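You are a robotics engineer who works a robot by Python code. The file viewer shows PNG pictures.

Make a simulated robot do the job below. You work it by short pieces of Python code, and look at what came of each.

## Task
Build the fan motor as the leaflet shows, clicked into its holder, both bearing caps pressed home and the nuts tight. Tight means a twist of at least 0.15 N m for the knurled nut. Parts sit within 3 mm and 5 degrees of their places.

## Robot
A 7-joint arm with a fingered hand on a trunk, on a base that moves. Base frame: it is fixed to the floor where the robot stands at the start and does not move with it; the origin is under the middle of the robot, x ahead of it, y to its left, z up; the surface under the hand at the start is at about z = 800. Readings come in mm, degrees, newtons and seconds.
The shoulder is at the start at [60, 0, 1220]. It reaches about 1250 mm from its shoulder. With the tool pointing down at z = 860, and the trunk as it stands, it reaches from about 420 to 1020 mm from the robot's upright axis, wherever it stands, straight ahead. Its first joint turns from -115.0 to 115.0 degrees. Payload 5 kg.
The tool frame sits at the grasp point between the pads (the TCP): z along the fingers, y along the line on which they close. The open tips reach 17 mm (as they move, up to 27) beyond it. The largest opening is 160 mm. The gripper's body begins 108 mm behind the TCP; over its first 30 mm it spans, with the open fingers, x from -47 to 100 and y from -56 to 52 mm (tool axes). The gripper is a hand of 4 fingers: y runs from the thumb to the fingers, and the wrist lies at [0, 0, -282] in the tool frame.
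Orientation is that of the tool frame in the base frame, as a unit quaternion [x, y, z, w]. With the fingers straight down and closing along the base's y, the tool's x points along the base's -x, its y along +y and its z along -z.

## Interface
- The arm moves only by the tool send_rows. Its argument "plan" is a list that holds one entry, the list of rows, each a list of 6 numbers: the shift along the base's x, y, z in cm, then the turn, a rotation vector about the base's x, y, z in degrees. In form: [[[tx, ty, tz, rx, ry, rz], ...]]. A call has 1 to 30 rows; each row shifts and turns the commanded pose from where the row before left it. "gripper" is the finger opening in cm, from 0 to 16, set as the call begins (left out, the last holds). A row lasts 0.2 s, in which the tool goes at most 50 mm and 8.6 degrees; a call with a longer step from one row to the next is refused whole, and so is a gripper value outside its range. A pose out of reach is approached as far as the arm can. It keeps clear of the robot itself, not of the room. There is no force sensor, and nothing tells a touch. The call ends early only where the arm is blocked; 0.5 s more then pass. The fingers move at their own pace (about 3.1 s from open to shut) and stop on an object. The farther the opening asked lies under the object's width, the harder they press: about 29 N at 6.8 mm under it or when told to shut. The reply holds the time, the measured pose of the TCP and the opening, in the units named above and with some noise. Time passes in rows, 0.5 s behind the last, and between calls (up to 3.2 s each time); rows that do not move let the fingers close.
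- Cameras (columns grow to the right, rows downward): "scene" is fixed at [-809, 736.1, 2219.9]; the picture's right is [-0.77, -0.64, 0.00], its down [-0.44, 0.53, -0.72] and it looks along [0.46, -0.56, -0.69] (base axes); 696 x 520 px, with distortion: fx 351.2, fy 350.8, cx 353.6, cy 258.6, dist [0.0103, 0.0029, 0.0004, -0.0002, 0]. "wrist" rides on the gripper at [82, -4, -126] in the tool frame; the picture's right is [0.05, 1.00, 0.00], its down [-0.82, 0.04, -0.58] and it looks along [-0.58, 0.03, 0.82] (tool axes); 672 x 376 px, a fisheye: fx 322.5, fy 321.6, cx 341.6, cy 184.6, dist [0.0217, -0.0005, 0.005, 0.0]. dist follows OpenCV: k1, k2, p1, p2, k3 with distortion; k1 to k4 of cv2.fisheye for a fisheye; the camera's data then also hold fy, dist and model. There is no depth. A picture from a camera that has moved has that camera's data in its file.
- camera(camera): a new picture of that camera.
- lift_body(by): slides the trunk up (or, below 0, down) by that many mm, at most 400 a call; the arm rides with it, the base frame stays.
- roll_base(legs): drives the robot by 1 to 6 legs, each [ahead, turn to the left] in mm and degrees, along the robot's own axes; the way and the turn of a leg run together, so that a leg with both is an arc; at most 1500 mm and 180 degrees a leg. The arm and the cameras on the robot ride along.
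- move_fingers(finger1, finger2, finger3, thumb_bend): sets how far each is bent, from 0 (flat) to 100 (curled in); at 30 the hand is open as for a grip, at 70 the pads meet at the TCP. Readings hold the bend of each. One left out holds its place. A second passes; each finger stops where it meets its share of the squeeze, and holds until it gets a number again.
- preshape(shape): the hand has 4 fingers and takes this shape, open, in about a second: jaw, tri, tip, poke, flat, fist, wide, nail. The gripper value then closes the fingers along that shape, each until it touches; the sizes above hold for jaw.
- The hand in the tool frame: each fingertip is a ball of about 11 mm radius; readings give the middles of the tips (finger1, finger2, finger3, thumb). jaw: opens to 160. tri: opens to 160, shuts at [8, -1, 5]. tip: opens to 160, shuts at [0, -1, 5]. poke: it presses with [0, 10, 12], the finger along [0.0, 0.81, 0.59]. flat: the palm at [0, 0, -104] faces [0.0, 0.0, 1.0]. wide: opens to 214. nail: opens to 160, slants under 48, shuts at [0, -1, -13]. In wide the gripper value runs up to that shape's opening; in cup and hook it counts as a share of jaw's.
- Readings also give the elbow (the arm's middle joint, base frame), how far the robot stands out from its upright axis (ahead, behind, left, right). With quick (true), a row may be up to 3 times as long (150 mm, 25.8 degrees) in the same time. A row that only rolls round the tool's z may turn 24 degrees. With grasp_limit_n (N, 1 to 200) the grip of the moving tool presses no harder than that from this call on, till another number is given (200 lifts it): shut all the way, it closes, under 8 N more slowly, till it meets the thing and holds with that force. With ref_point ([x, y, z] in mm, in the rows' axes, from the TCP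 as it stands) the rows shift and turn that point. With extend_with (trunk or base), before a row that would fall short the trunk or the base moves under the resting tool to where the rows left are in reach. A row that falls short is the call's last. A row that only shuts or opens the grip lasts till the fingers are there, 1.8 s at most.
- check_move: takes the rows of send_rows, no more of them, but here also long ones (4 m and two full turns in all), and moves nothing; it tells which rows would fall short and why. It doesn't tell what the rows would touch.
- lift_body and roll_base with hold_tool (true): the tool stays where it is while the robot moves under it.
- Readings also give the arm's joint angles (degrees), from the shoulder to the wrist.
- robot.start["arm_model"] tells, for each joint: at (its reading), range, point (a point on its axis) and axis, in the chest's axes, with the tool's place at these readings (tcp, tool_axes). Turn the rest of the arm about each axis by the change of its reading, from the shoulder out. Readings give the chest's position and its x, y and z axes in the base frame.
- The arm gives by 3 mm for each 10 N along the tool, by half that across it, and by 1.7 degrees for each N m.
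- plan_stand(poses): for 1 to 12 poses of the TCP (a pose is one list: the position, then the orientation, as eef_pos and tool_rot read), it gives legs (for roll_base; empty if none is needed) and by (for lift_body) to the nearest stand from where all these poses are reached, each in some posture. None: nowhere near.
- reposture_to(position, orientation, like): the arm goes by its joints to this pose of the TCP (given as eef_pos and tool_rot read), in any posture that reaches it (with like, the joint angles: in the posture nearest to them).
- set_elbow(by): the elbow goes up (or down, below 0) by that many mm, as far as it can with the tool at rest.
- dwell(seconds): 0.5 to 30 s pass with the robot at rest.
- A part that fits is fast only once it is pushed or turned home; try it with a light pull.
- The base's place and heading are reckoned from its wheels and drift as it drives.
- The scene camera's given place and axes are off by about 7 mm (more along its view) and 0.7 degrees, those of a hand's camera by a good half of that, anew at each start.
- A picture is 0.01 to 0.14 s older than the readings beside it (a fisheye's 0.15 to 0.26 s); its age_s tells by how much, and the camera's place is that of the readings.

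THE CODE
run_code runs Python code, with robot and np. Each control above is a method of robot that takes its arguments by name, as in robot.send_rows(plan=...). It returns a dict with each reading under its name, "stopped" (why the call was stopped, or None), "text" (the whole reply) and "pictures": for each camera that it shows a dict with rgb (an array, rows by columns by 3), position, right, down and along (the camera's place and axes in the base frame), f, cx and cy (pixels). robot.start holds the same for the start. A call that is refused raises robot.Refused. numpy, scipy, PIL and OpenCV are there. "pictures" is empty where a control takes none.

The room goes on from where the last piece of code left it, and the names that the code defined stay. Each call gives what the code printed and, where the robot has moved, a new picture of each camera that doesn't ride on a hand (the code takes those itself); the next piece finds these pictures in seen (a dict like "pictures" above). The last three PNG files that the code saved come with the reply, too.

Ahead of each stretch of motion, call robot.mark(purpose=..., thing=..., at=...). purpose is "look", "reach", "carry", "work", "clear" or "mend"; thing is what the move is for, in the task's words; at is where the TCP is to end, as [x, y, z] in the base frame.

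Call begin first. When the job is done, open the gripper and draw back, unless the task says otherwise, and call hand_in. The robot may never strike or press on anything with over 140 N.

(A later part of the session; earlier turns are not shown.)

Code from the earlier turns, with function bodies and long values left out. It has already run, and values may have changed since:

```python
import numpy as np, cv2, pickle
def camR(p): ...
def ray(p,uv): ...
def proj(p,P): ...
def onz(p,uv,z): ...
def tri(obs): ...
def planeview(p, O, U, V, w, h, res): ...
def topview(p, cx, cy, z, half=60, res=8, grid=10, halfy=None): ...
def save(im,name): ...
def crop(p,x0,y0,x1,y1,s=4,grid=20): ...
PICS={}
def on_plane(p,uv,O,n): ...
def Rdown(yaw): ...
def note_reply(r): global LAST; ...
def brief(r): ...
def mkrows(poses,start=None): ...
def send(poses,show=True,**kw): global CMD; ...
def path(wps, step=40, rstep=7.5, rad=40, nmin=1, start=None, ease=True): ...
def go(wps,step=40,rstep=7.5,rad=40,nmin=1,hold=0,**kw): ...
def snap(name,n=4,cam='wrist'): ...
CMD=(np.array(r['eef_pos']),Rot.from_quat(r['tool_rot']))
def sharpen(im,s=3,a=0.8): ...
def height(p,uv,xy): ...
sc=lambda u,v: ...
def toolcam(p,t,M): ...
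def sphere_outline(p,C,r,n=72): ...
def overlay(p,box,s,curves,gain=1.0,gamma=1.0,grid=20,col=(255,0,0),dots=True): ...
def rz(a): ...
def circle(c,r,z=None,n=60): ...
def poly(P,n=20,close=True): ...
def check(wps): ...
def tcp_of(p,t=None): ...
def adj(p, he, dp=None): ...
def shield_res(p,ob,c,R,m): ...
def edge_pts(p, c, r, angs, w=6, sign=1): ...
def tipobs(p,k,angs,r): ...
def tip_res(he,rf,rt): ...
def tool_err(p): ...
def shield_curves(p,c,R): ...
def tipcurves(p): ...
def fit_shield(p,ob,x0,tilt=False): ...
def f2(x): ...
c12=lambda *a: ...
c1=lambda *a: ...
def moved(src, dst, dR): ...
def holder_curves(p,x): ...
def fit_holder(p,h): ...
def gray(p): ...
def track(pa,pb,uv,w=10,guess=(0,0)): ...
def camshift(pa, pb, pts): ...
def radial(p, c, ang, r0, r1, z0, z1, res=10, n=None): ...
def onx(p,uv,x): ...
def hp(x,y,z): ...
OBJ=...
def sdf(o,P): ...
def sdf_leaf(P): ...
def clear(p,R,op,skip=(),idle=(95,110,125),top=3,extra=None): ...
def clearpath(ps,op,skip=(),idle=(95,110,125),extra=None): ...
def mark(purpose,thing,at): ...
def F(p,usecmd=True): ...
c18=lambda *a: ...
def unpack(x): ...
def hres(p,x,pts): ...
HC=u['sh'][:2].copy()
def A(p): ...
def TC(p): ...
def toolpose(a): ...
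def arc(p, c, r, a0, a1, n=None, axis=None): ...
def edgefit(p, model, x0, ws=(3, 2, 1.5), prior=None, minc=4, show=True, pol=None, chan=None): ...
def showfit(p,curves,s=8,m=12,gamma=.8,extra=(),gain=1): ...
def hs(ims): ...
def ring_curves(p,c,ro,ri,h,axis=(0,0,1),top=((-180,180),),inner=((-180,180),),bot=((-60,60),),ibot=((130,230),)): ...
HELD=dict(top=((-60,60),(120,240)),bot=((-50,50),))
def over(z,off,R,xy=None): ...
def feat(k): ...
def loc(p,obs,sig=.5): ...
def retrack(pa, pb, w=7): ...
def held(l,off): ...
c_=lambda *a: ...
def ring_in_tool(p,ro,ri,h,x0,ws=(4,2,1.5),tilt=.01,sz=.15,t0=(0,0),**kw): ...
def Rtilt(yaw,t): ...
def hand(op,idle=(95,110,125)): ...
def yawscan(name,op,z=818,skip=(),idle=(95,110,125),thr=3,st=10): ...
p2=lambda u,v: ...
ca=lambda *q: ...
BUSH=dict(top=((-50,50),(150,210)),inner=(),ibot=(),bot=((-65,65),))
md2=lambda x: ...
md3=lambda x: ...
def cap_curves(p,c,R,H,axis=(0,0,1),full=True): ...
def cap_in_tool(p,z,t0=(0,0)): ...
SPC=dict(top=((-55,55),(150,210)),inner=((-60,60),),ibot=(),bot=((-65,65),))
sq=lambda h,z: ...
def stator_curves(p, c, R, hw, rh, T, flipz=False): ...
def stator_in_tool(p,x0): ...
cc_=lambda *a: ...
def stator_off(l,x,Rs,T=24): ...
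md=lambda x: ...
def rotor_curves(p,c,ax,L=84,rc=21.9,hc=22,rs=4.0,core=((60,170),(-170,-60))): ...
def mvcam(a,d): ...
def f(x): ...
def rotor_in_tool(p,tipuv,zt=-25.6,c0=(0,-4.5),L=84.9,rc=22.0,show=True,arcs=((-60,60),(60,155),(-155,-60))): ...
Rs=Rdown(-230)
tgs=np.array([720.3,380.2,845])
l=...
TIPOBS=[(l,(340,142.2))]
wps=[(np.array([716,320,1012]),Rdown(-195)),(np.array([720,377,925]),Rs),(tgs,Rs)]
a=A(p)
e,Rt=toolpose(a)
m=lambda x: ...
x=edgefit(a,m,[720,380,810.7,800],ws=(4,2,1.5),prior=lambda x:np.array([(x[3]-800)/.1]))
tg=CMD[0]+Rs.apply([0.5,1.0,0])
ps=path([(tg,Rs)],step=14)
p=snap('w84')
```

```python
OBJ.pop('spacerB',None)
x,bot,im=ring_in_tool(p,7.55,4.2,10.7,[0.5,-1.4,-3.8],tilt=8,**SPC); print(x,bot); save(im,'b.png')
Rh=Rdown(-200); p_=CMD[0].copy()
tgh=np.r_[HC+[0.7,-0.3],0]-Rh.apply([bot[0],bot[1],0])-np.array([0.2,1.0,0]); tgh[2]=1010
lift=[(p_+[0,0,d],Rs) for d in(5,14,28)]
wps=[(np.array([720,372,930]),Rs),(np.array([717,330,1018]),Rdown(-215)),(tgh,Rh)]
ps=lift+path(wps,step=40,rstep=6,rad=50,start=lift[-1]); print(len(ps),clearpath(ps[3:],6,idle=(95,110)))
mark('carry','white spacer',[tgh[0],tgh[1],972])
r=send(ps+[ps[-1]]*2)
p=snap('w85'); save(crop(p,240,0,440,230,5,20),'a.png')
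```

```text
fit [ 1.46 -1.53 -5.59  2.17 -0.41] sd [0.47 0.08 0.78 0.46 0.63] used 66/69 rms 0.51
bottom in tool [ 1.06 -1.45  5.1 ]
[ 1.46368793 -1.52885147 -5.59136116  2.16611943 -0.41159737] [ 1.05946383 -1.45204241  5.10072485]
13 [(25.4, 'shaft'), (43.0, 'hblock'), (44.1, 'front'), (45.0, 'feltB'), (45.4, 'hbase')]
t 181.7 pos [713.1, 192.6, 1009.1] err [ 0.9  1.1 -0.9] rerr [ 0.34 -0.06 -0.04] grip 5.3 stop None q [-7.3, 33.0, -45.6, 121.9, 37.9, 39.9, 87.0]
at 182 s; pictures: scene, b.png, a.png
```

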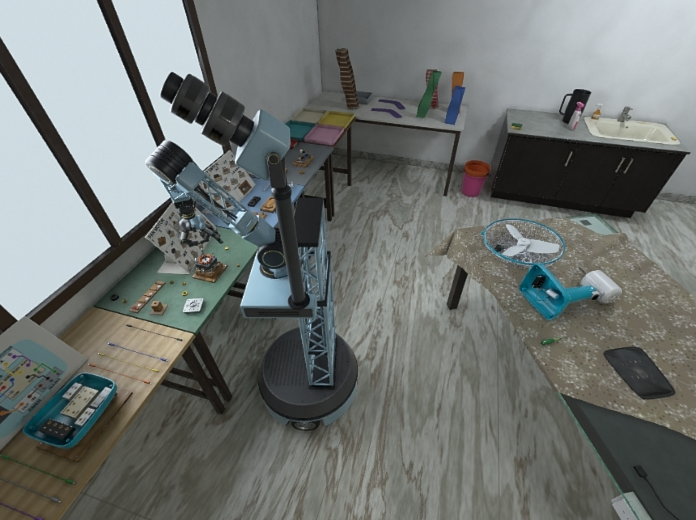

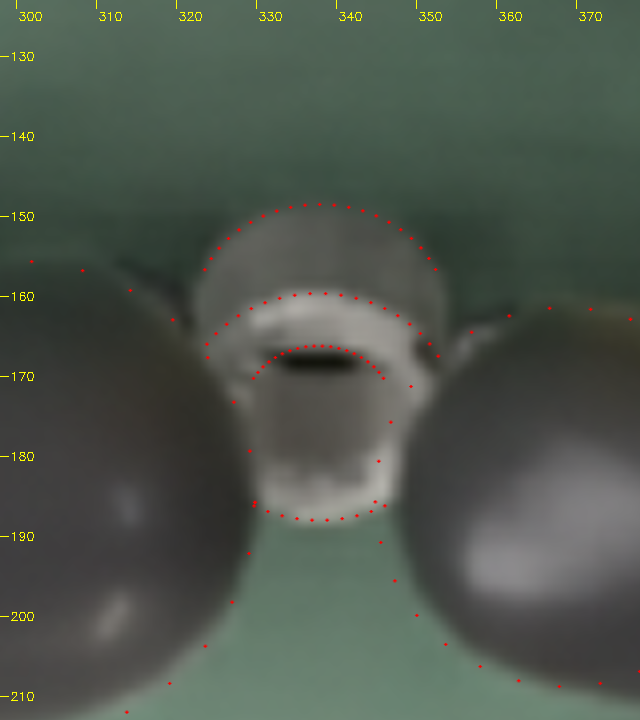

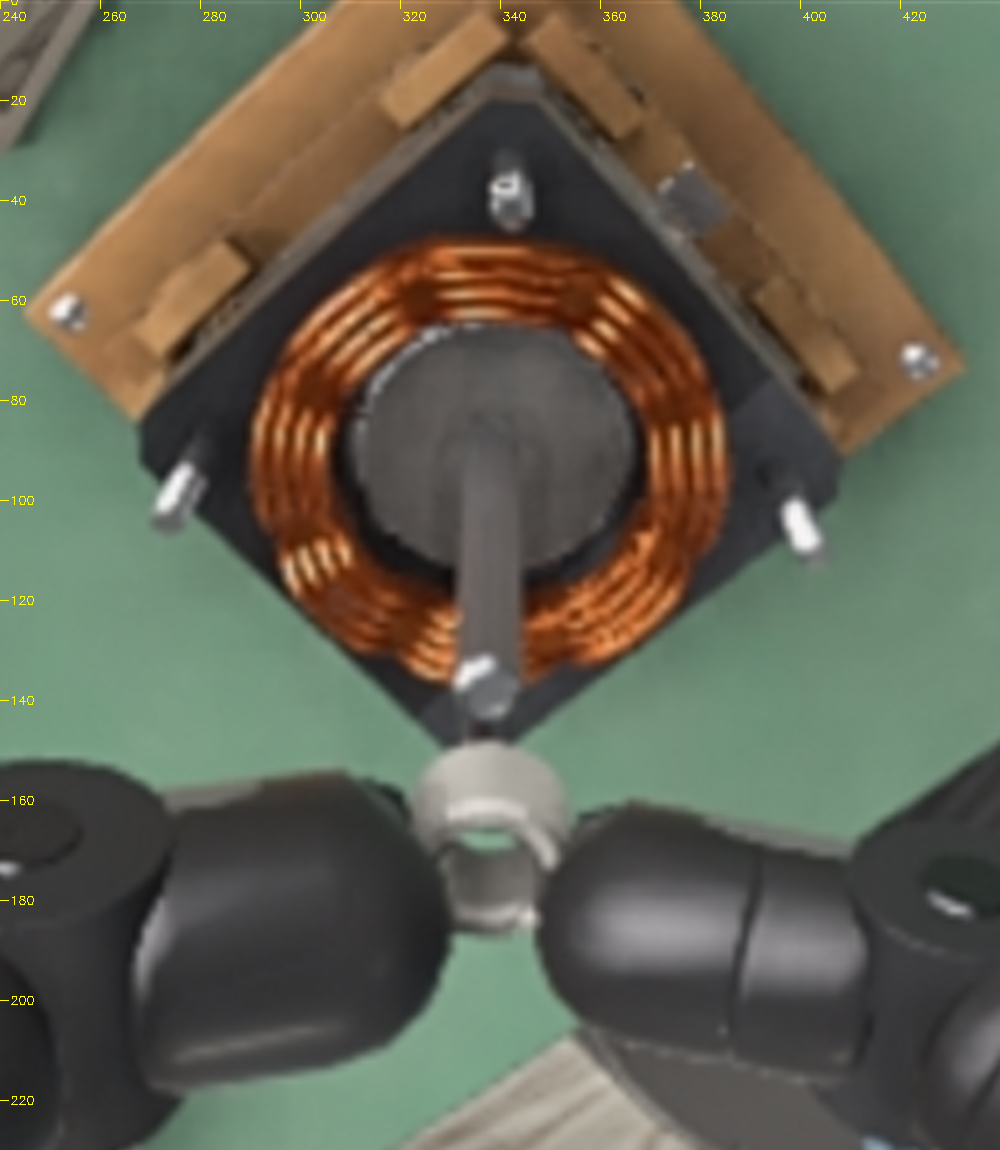

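```python
p=PICS['w85']; a=A(p)
ks=['u++','u+-','u--','s++','s--','Xo2','Xo1','Xo-1','Xo-2','Yo2','Yo1','Yo-1','Yo-2']
save(overlay(p,(240,-2,440,150),7,[proj(a,feat(k)) for k in ks],gamma=.8,grid=10),'a.png')
print({k:proj(a,feat(k))[0].round(1).tolist() for k in ks})
save(crop(p,315,122,362,192,14,5),'b.png')
```

```text
{'u++': [273.8, 101.7], 'u+-': [342.8, 39.8], 'u--': [403.2, 108.8], 's++': [254.1, 61.0], 's--': [424.4, 70.6], 'Xo2': [266.9, 64.4], 'Xo1': [285.0, 46.7], 'Xo-1': [315.9, 18.1], 'Xo-2': [336.8, -0.1], 'Yo2': [351.3, 0.7], 'Yo1': [369.6, 21.3], 'Yo-1': [396.5, 53.1], 'Yo-2': [412.2, 72.6]}
at 182 s; pictures: a.png, b.png
```

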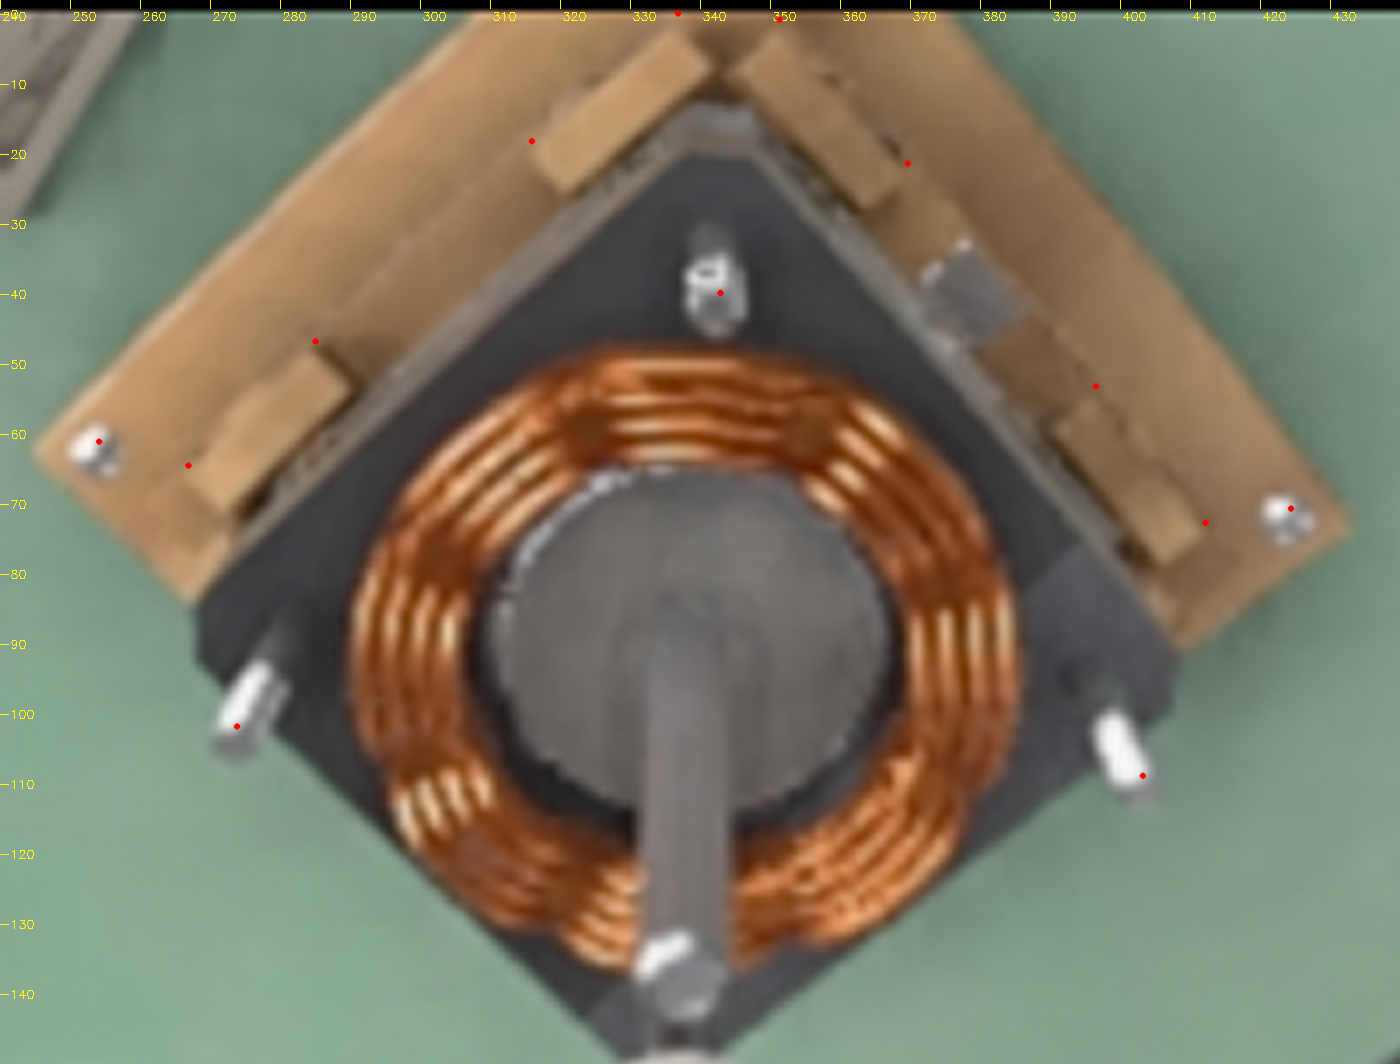

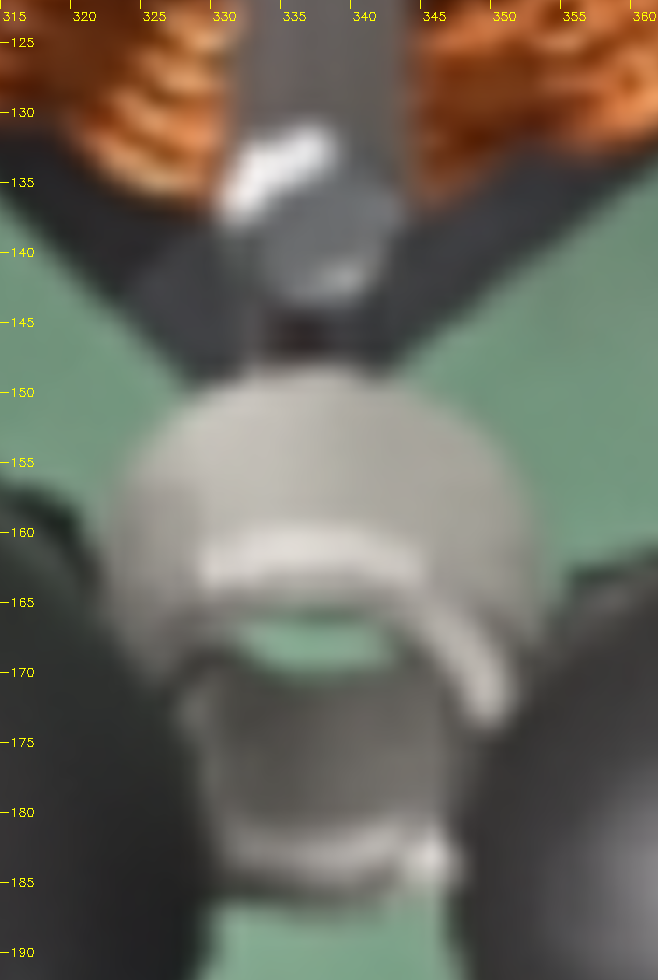

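```python
l=loc(p,{'u++':(273.3,103.8),'u+-':(342.4,42.2),'u--':(402.8,110.5),'s++':(253.4,62.3),'s--':(423.8,72),'Xo1':(284.5,47.7),'Xo-1':(315.7,19.4),'Xo-2':(336.3,1.5),'Yo-2':(411.5,74),'Yo1':(369,22.6)})
TIPOBS.append((l,(337.8,139.2))); X,res=tri(TIPOBS); print(X,X[:2]-HC,res)
for z in(975,977,979): print(z,onz(l,(337.8,139.2),z)[0][:2]-HC)
ims=[]
for n in('w83','w84','w85'):
    t=TC(PICS[n])
    def m(x):
        ax=np.array([np.radians(x[3]),np.radians(x[4]),-1]); ax/=np.linalg.norm(ax); c=np.array(x[:3])
        return [arc(t,c,7.55,150,210,axis=ax),arc(t,c,7.55,-30,30,axis=ax),arc(t,c,4.3,-45,45,axis=ax),arc(t,c-ax*10.7,7.55,-80,80,axis=ax),arc(t,c-ax*10.7,4.3,140,220,axis=ax)]
    x=edgefit(t,m,[0.3,-1.4 if n!='w83' else 0,-4,0,0],ws=(3,2,1.5),prior=lambda x:np.array([(x[2]+4)/.03,x[4]/3])); ax=np.array([np.radians(x[3]),np.radians(x[4]),-1]); print('bottom',(x[:3]-ax*10.7).round(2)); ims.append(showfit(t,m(x),10,8))
save(hs(ims),'a.png'); bot=x[:3]-ax*10.7; q=held(l,bot)
```

```text
loc [ 1.22 -0.6  -0.46 -0.07  0.06  0.05] res {'u++': [0.0, -0.1], 'u+-': [-0.0, -0.3], 'u--': [-0.1, 0.2], 's++': [0.2, -0.0], 's--': [0.0, -0.2], 'Xo1': [0.0, 0.4], 'Xo-1': [-0.3, 0.1], 'Xo-2': [0.0, -0.2], 'Yo-2': [0.1, 0.0], 'Yo1': [0.1, 0.2]}
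[713.80133276 193.5341127  976.61753003] [ 0.60535543 -0.30963493] [array([ 0., -0.]), array([0., 0.])]
975 [-0.19207843 -0.04292941]
977 [ 0.81670487 -0.37290406]
979 [ 1.82548818 -0.70287871]
fit [-0.17  0.24 -4.01  1.24  2.41] sd [0.06 0.1  0.03 0.41 0.8 ] used 69/74 rms 0.48
bottom [-0.4  -0.21  6.69]
fit [ 0.45 -1.51 -4.    1.41 -0.63] sd [0.06 0.12 0.03 0.4  0.89] used 68/74 rms 0.50
bottom [ 0.19 -1.39  6.7 ]
fit [ 0.79 -1.28 -4.    3.22  1.75] sd [0.07 0.1  0.03 0.39 0.69] used 68/74 rms 0.52
bottom [ 0.19 -1.61  6.7 ]
held point [ 714.63  193.17 1002.12] from axis [ 1.43 -0.68] in holder axes [ 1.02 -1.21] tilt [ 0.08 -0.26]
at 182 s; pictures: a.png
```

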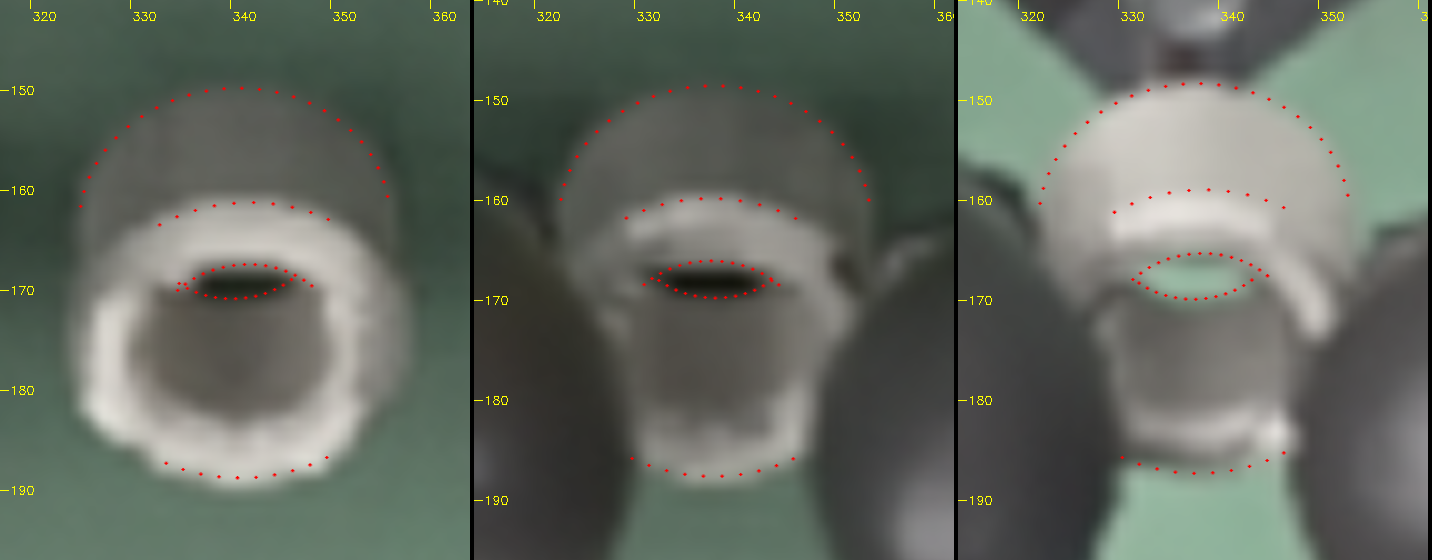

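```python
TIP=X.copy()
tg=CMD[0]+[-0.7,0.35,-22]
ps=path([(tg,Rh)],step=10); r=send(ps+[ps[-1]])
p=snap('w86'); save(crop(p,280,60,400,220,7,10),'a.png')
l=retrack(PICS['w85'],p); q=held(l,bot); print('from tip',(q-TIP).round(2))
```

```text
t 182.9 pos [711.1, 193.4, 985.5] err [-0.4  1.5 -2.5] rerr [ 0.34 -0.06 -0.15] grip 5.2 stop None q [-5.6, 34.8, -43.3, 122.4, 40.2, 37.8, 85.2]
loc [ 0.78 -0.37  0.88 -0.07  0.03  0.08] res {'u++': [0.1, -0.1], 'u+-': [-0.0, -0.1], 'u--': [-0.1, 0.2], 's++': [0.3, 0.2], 's--': [-0.0, 0.1], 'Xo1': [0.1, -0.0], 'Xo-1': [-0.3, -0.1], 'Xo-2': [-0.3, -0.2], 'Yo-2': [0.3, -0.0]}
held point [713.4  194.22 980.61] from axis [0.21 0.38] in holder axes [0.34 0.26] tilt [-0.04 -0.25]
from tip [-0.4   0.69  4.  ]
at 183 s; pictures: scene, a.png
```

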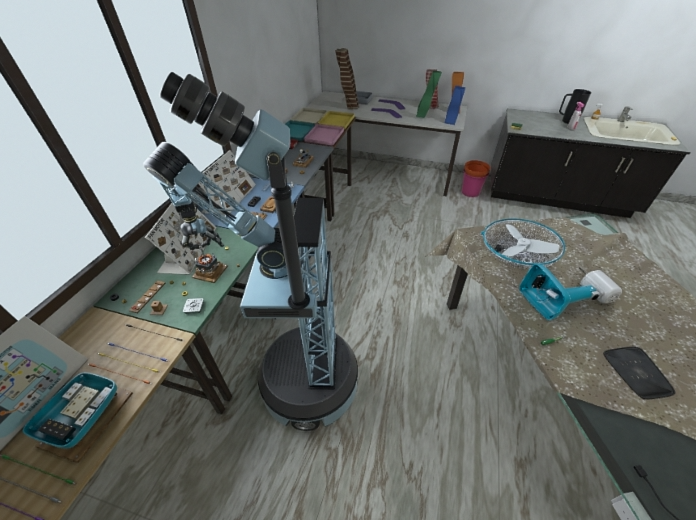

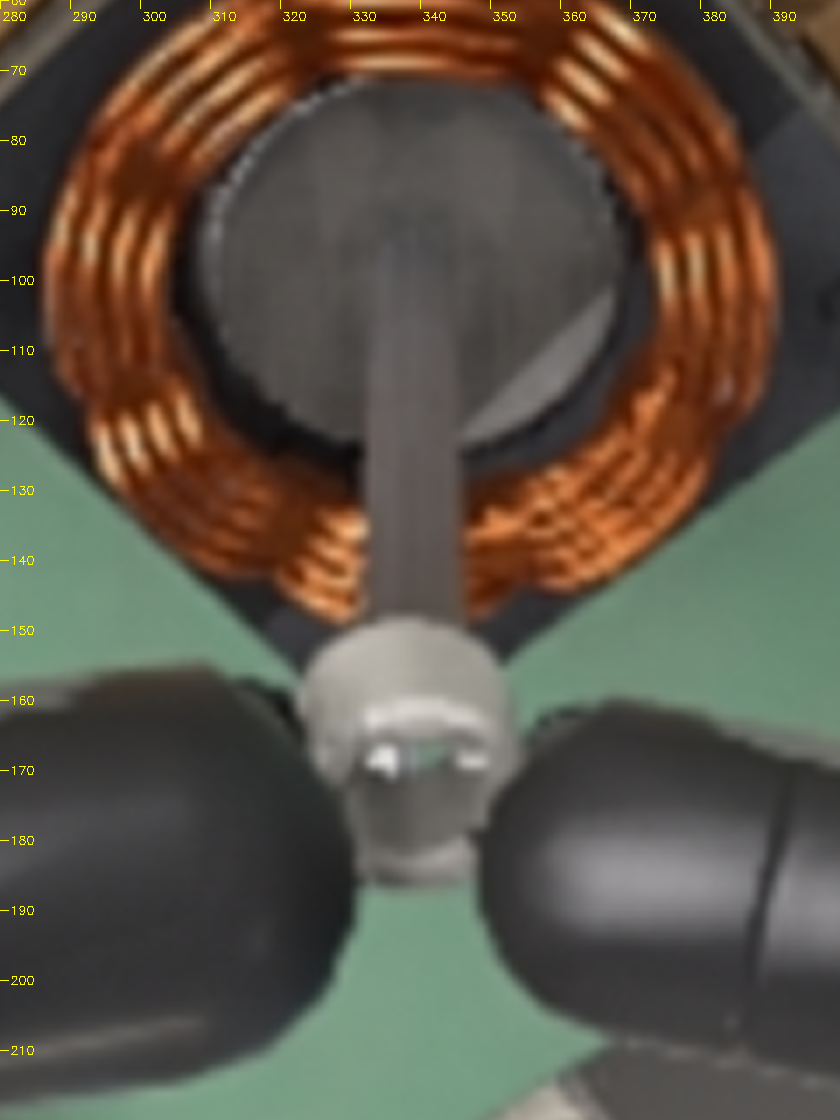

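```python
p_=CMD[0]+[0.2,-0.4,0]
r=send([(p_+[0,0,-d],Rh) for d in(2,4.5,7,10,13,15,15)])
p=snap('w87'); save(crop(p,280,60,400,220,7,10),'a.png')
l=retrack(PICS['w86'],p); q=held(l,bot); print('from tip',(q-TIP).round(2))
```

```text
t 184.4 pos [711.1, 191.5, 971.5] err [-0.6  0.  -1.5] rerr [ 0.34 -0.06 -0.15] grip 5.2 stop None q [-4.3, 36.0, -41.7, 122.6, 41.8, 36.4, 83.8]
loc [ 1.73  0.86  0.89 -0.02  0.01  0.09] res {'u++': [0.1, -0.2], 'u+-': [0.2, 0.1], 'u--': [-0.2, 0.1], 's++': [0.2, 0.1], 's--': [0.3, 0.2], 'Xo1': [-0.1, 0.3], 'Xo-1': [-0.3, -0.4], 'Xo-2': [-0.4, -0.1], 'Yo-2': [0.1, -0.1]}
held point [713.78 194.38 965.83] from axis [0.59 0.53] in holder axes [0.76 0.24] tilt [ 0.03 -0.29]
from tip [ -0.02   0.84 -10.79]
at 184 s; pictures: scene, a.png
```

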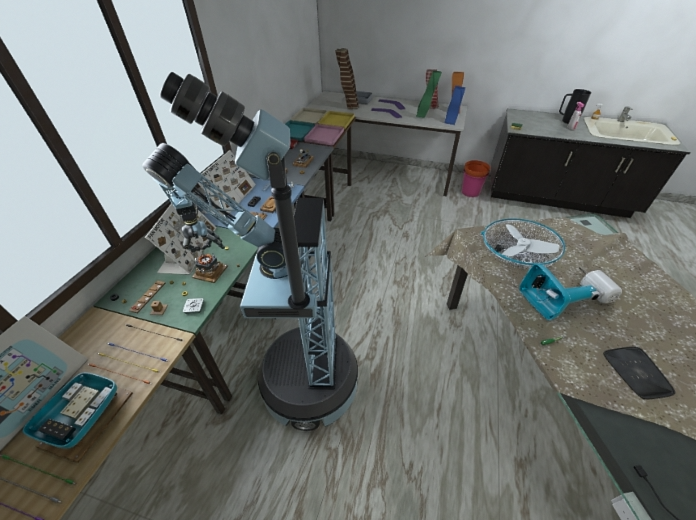

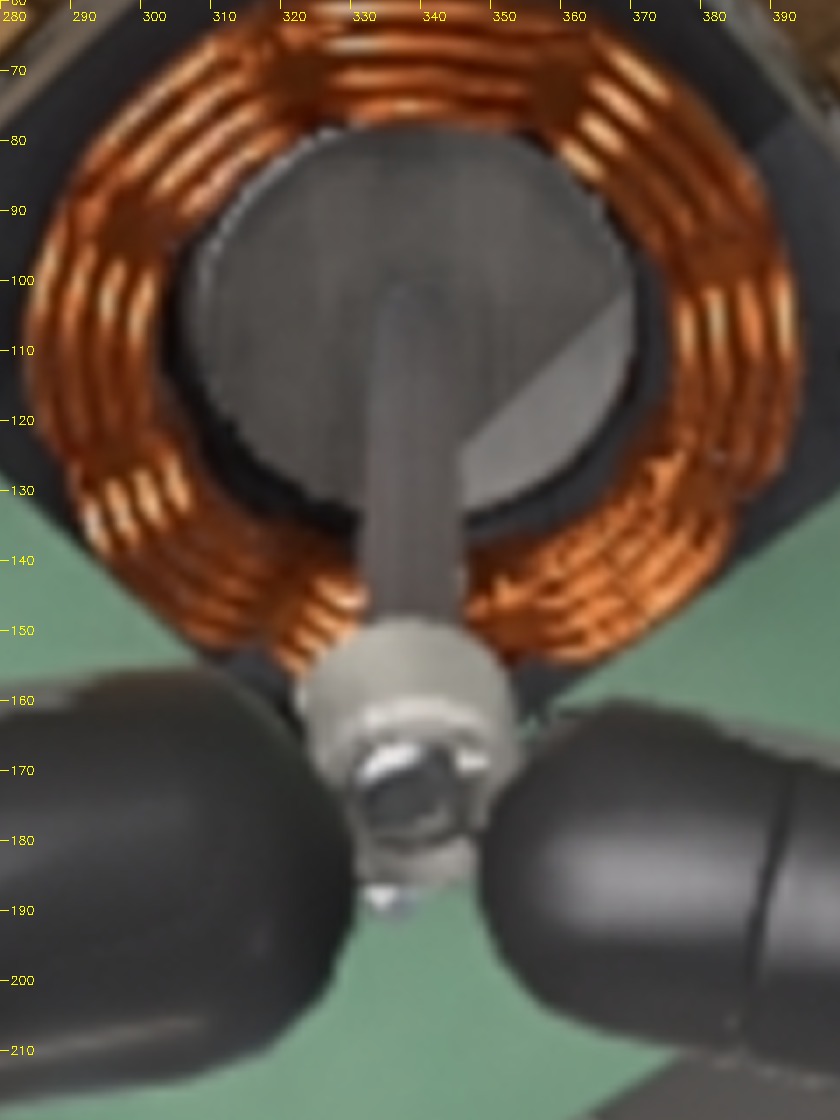

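```python
p_=CMD[0].copy()
mark('clear','white spacer',[p_[0],p_[1],1005])
r=send([(p_+[0,0,-2],Rh)]*3+[(p_+[0,0,d],Rh) for d in(3,12,24,32,32)],gripper=2.8)
p=snap('w88'); save(crop(p,280,40,400,200,7,10),'a.png')
OBJ['red']=(760.9,594,10,814,816); OBJ['tray']=(799,511,24,108,24.6,800,807)
OBJ['standbase']=(670,515,33,33,40,800,807)
a=A(PICS['w70']); print(onz(a,[(263,50),(265,150),(207,20),(220,150)],800))
yawscan('red',28,814.5,skip=(),idle=(95,110,125),thr=-2,st=5)
```

```text
t 186.5 pos [711.4, 192.1, 1003.9] err [-0.3  0.6 -1.1] rerr [ 0.34 -0.06 -0.15] grip 27.6 stop None q [-7.5, 33.8, -45.9, 122.1, 39.2, 39.7, 85.9]
[[656.56089475 589.12181858 800.        ]
 [552.65929887 544.85203395 800.        ]
 [662.46309041 653.0035952  800.        ]
 [528.555611   592.98219372 800.        ]]
red [(-300, 7.0, 'tray'), (-295, 7.0, 'tray'), (-290, 7.0, 'tray'), (-285, 7.0, 'tray'), (-280, 7.0, 'tray'), (-275, 4.3, 'standbase'), (-115, 3.9, 'tray'), (-110, -1.3, 'nutD'), (-85, 3.8, 'nutD'), (-80, 6.3, 'nutD'), (-75, -1.2, 'nutD'), (-50, 3.8, 'nutD'), (-45, 7.0, 'tray'), (-40, 7.0, 'tray'), (-35, 7.0, 'tray'), (-30, 7.0, 'tray'), (-25, 7.0, 'tray'), (-20, 7.0, 'tray'), (-15, 7.0, 'tray'), (-10, 7.0, 'tray'), (-5, 7.0, 'tray'), (0, 7.0, 'tray'), (5, 7.0, 'tray'), (10, 7.0, 'tray'), (15, 7.0, 'tray'), (20, 7.0, 'tray'), (25, 7.0, 'tray'), (30, 7.0, 'tray'), (35, 7.0, 'tray'), (40, 7.0, 'tray'), (45, 7.0, 'tray'), (50, 7.0, 'tray'), (55, 7.0, 'tray'), (60, 7.0, 'tray'), (65, 7.0, 'tray'), (70, 7.0, 'tray'), (75, 7.0, 'tray'), (80, 7.0, 'tray'), (85, 4.3, 'standbase')]
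at 186 s; pictures: scene, a.png
```

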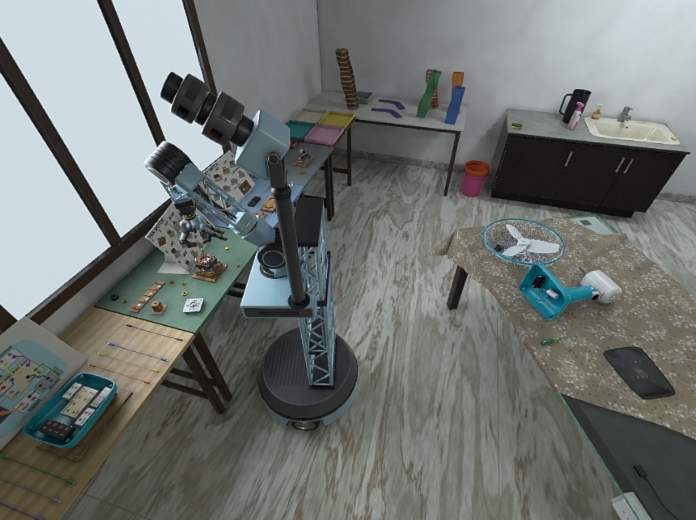

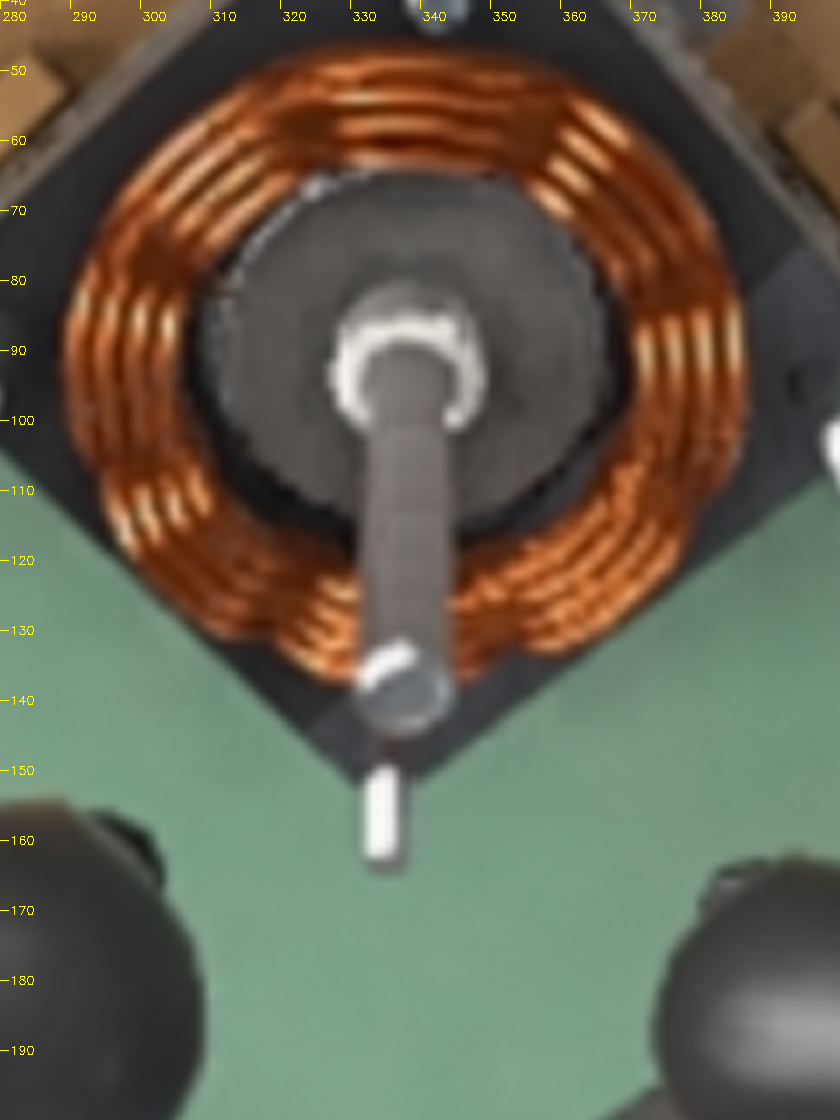

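```python
l=retrack(PICS['w85'],p); TIP=onz(l,(337.6,139.8),976.6)[0]; print('tip',TIP-np.r_[HC,0])
Rw=Rdown(-116); tgw=np.array([760.9,594,852])-Rw.apply([0,-1.4,0])*[1,1,0]-[0,1,0]
wps=[(np.array([722,330,1012]),Rdown(-180)),(np.array([755,570,915]),Rw),(tgw,Rw)]
ps=path(wps,step=45,rstep=8,rad=70); print(len(ps),clearpath(ps,28,idle=(125,))); check(wps)
mark('reach','red washer',[tgw[0],tgw[1],814.5])
r=send(ps+[ps[-1]]*2)
p=snap('w89'); save(crop(p,140,0,560,280,3,20),'a.png'); save(crop(p,300,95,390,175,10,10),'b.png')
```

```text
loc [0.63 0.   0.74 0.02 0.1  0.01] res {'u++': [0.2, -0.2], 'u+-': [0.0, -0.4], 'u--': [-0.1, 0.3], 's++': [0.0, 0.1], 's--': [0.2, 0.1], 'Xo1': [-0.0, 0.2], 'Xo-1': [-0.4, -0.0], 'Xo-2': [-0.0, -0.1], 'Yo-2': [-0.1, 0.0], 'Yo1': [0.1, 0.0]}
tip [  0.85900885  -0.27275355 976.6       ]
14 [(27.6, 'shaft'), (34.3, 'leaflet'), (36.2, 'red'), (44.5, 'tray'), (57.2, 'capB')]
every row is in reach
fingertips at the last pose, as now bent (base frame): [[888.0, 566.0, 865.0], [784.0, 583.0, 863.0], [861.0, 513.0, 864.0], [738.0, 605.0, 865.0]]
t 189.9 pos [762.3, 592.5, 849.8] err [ 0.1  0.1 -2.2] rerr [-0.22  0.13  0.01] grip 27.6 stop None q [-12.3, 58.4, -19.1, 83.7, 24.5, 42.4, 50.2]
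at 190 s; pictures: scene, a.png, b.png
```

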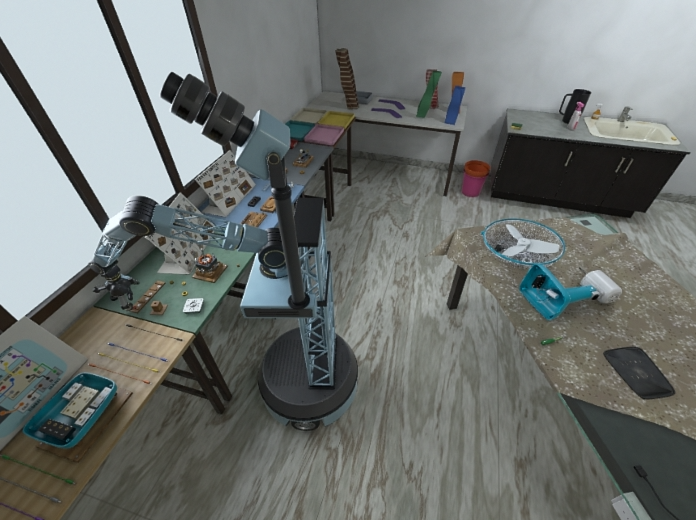

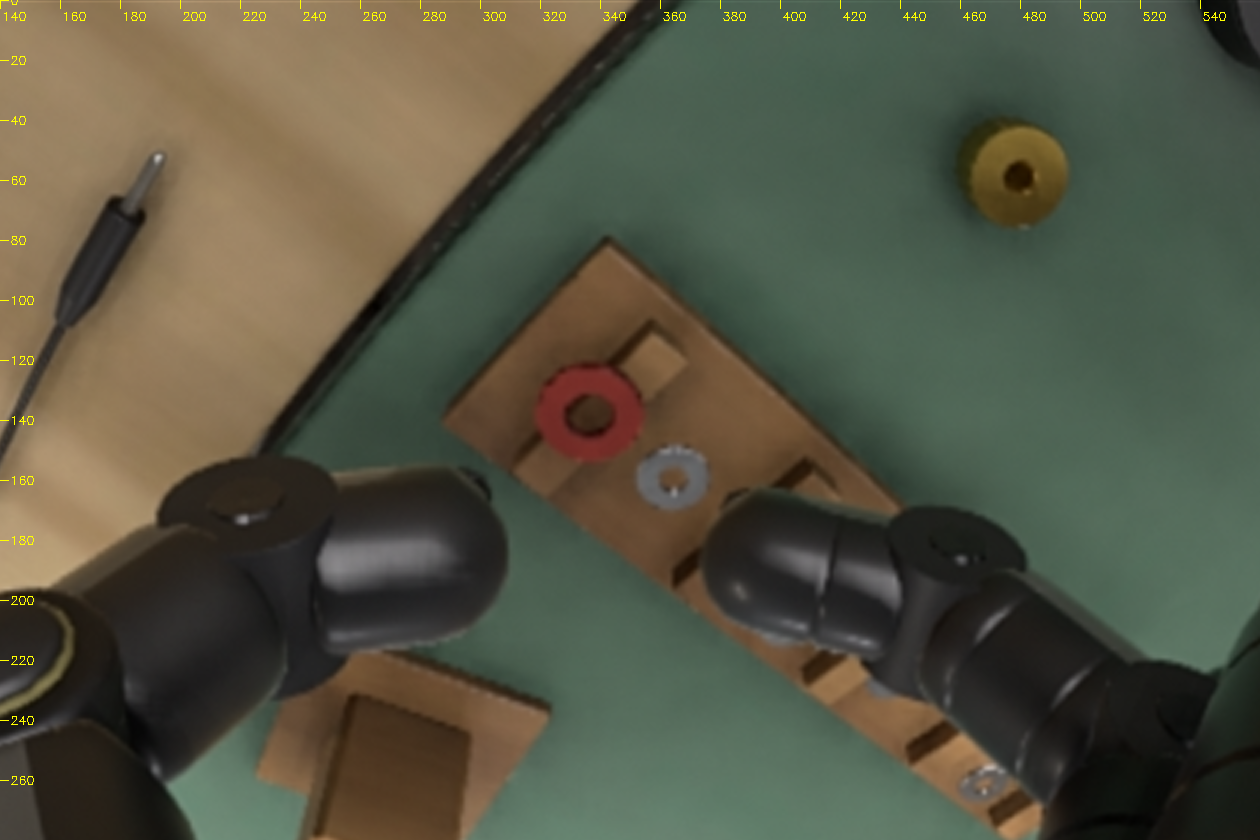

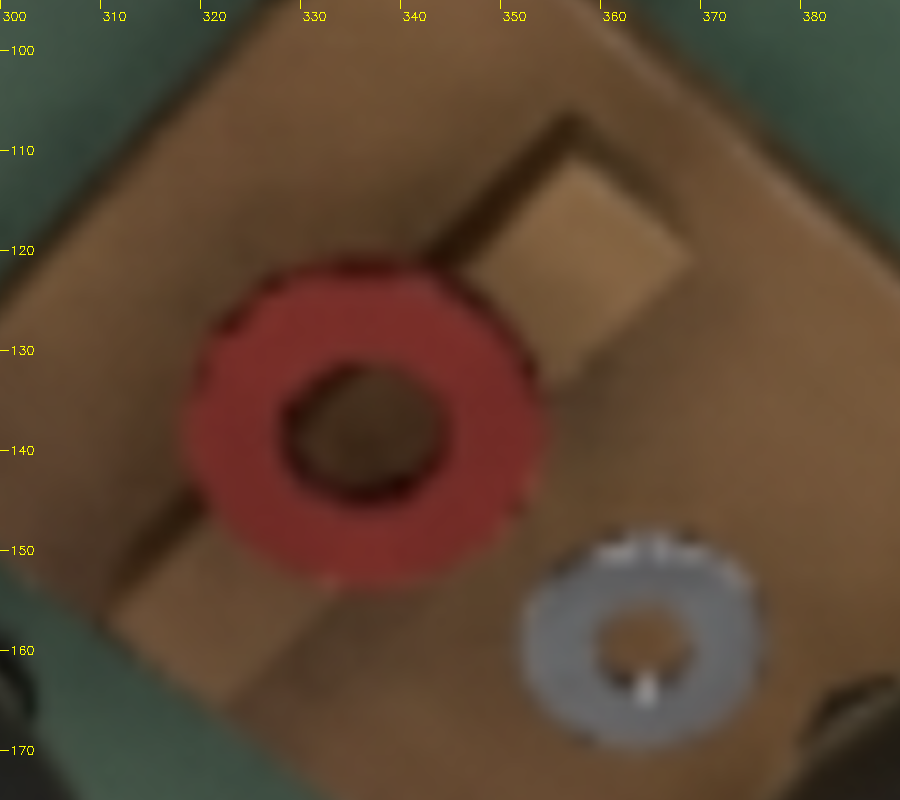

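```python
ims=[]
for n,q in PICS.items():
    if n[0]!='w': continue
    a=A(q); uv=proj(a,[760.9,594,816])[0]; d=np.linalg.norm(a['position']-[760.9,594,816])
    if 10<uv[0]<662 and 10<uv[1]<366 and (np.array([760.9,594,816])-a['position'])@a['along']>0:
        print(n,uv.round(0),round(d),a['position'].round(0))
        if d<520:
            s=int(d/40); h=int(170/s); im=crop(q,int(uv[0])-h,int(uv[1])-h,int(uv[0])+h,int(uv[1])+h,s,10); im=cv2.resize(im,(340,340)); cv2.putText(im,n,(5,330),0,.7,(255,255,255),2); ims.append(im)
save(np.vstack([hs((ims+[ims[0]*0]*8)[i:i+4]) for i in range(0,min(len(ims),12),4)]),'a.png')
```

```text
Traceback (most recent call last):
  File "code144", line 4, in <module>
    a=A(q); uv=proj(a,[760.9,594,816])[0]; d=np.linalg.norm(a['position']-[760.9,594,816])
  File "code42", line 4, in F
    e,Rt=tcp_of(p); e2=np.array(p['reply']['eef_pos']); R2=Rot.from_quat(p['reply']['tool_rot'])
                                ~~~~~~~~~~^^^^^^^^^^^
KeyError: 'eef_pos'
at 190 s; pictures: none, as the robot has not moved
```

```python
ims=[]
for n,q in PICS.items():
    if n[0]!='w': continue
    try: a=A(q)
    except Exception: continue
    uv=proj(a,[760.9,594,816])[0]; d=np.linalg.norm(a['position']-[760.9,594,816])
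    if 10<uv[0]<662 and 10<uv[1]<366 and (np.array([760.9,594,816])-a['position'])@a['along']>0 and d<480:
        print(n,uv.round(0),round(d),a['position'].round(0))
        s=max(4,int(d/40)); h=int(170/s); im=crop(q,int(uv[0])-h,int(uv[1])-h,int(uv[0])+h,int(uv[1])+h,s,10); im=cv2.resize(im,(300,300)); cv2.putText(im,n,(5,290),0,.7,(255,255,255),2); ims.append(im)
save(np.vstack([hs((ims+[ims[0]*0]*8)[i:i+5]) for i in range(0,min(len(ims),20),5)]),'a.png')
```

```text
w3 [457.  46.] 324 [ 754.  472. 1116.]
w4 [456.  47.] 324 [ 754.  472. 1116.]
w36 [128. 196.] 286 [845. 387. 995.]
w37 [ 75. 234.] 247 [846. 394. 934.]
w38 [ 72. 232.] 246 [845. 394. 933.]
w39 [ 99. 199.] 264 [845. 395. 968.]
w82 [143. 273.] 314 [777. 321. 970.]
w83 [128. 307.] 298 [777. 320. 933.]
w84 [127. 309.] 298 [778. 320. 934.]
w89 [338. 134.] 180 [794. 669. 976.]
at 190 s; pictures: a.png
```

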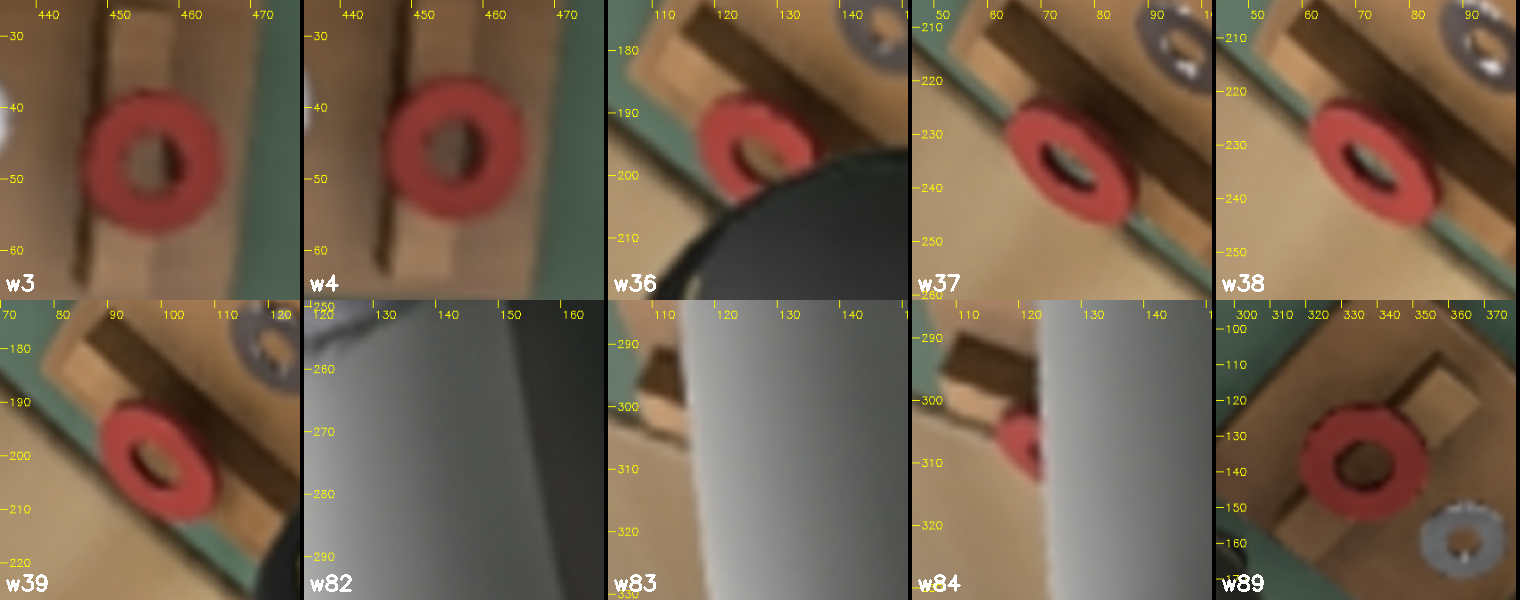

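```python
a=A(PICS['w89'])
print(tri([(a,(336.3,138.0)),(A(PICS['w37']),(74.3,235.2)),(A(PICS['w39']),(98.0,201.3)),(A(PICS['w4']),(456,45.6))]))
print(tri([(a,(364.3,159.6)),(A(PICS['w37']),(95.6,213.6)),(A(PICS['w39']),(120.6,179.5))]))
print(tri([(a,(357.6,110.6)),(A(PICS['w37']),(53.6,215.5)),(A(PICS['w39']),(77.5,184.5))]))
print(tri([(a,(369,121)),(A(PICS['w37']),(58.7,211.5)),(A(PICS['w39']),(84.5,179.5))]))
save(hs([crop(PICS['w37'],30,170,130,270,8,10),crop(PICS['w89'],280,70,380,170,8,10)]),'a.png')
m=lambda x:[arc(a,[x[0],x[1],816],x[2],60,300),arc(a,[x[0],x[1],816],x[3],-70,70,12)]
x=edgefit(a,m,[760,592,10,4.5],ws=(4,2,1.5),chan=[.7,-.7,0],minc=2); save(showfit(a,m(x),12),'b.png')
e,Rt=toolpose(a); print(e,Rt.inv().apply([x[0],x[1],816]-e))
```

```text
(array([760.30601385, 593.06331727, 817.91171505]), [array([ 1.2, -0.2]), array([0.4, 0.8]), array([ 0.8, -0.2]), array([0.6, 0.6])])
(array([768.07665675, 568.73955868, 808.92774158]), [array([ 0.7, -0.6]), array([0.3, 0.5]), array([0.1, 0.2])])
(array([777.45044896, 603.90208091, 816.58426579]), [array([ 1.5, -1.4]), array([-0.7,  1.9]), array([ 1.5, -0.4])])
(array([779.74135491, 595.0417505 , 815.73454415]), [array([-0.2, -0.1]), array([-0.5,  0.8]), array([ 0.4, -0.8])])
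fit [759.29 592.25  10.13   4.09] sd [0.06 0.08 0.05 0.12] used 52/52 rms 0.36
[762.0241299  592.34034275 850.44005047] [-1.09045553 -2.35189525 34.45146847]
at 190 s; pictures: a.png, b.png
```

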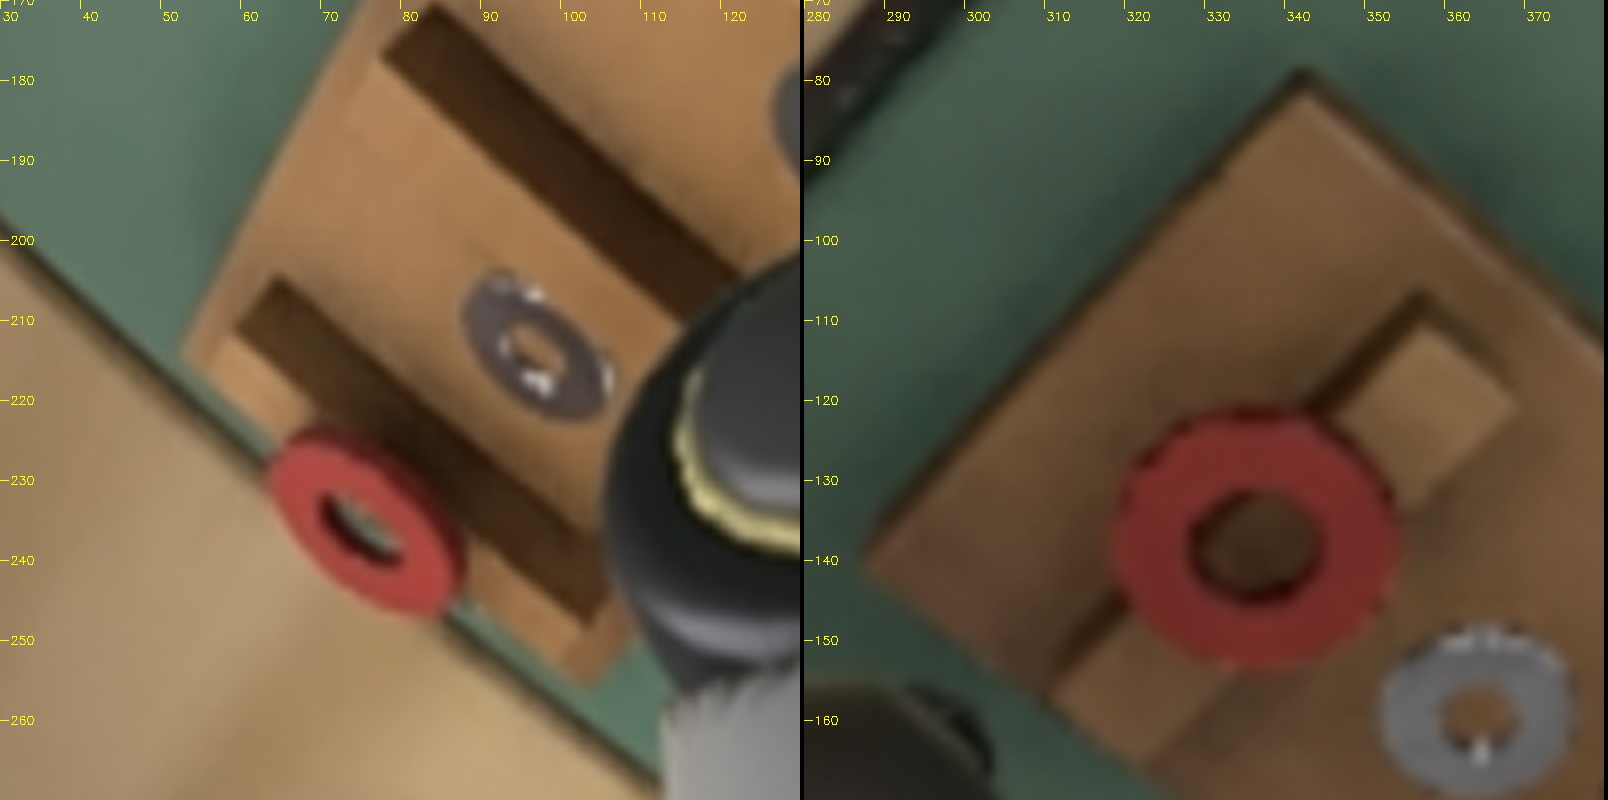

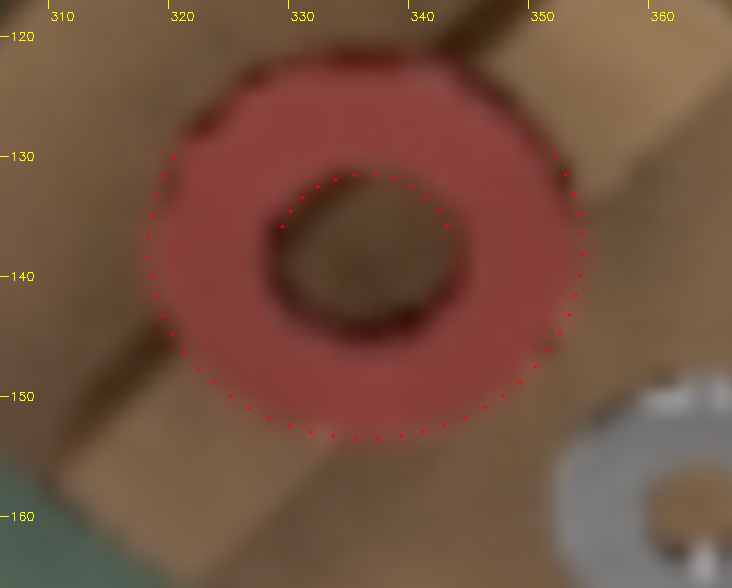

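```python
Rw=Rdown(-119)
wc=onz(a,(336.3,138.0),816.7)[0]; print(wc)
tg=wc-Rw.apply([0,-1.4,0])-(e-CMD[0]); tg[2]=817.8
print(tg)
ps=path([(tg,Rw)],step=13); r=send(ps+[ps[-1]])
p=snap('w90'); save(crop(p,270,110,420,230,8,10),'a.png'); print(LAST['fingertips'])
```

```text
[759.39182479 592.61355234 816.7       ]
[760.75047415 591.98075652 817.8       ]
t 191.3 pos [761.3, 591.2, 815.9] err [ 0.5 -0.8 -1.9] rerr [0.   0.   0.34] grip 27.6 stop None q [-12.1, 61.0, -18.7, 83.4, 26.0, 39.8, 52.0]
[[29.2, 125.1, -15.4], [-0.5, 23.8, -12.1], [-29.1, 124.3, -13.9], [-0.1, -27.0, -14.1]]
at 191 s; pictures: scene, a.png
```

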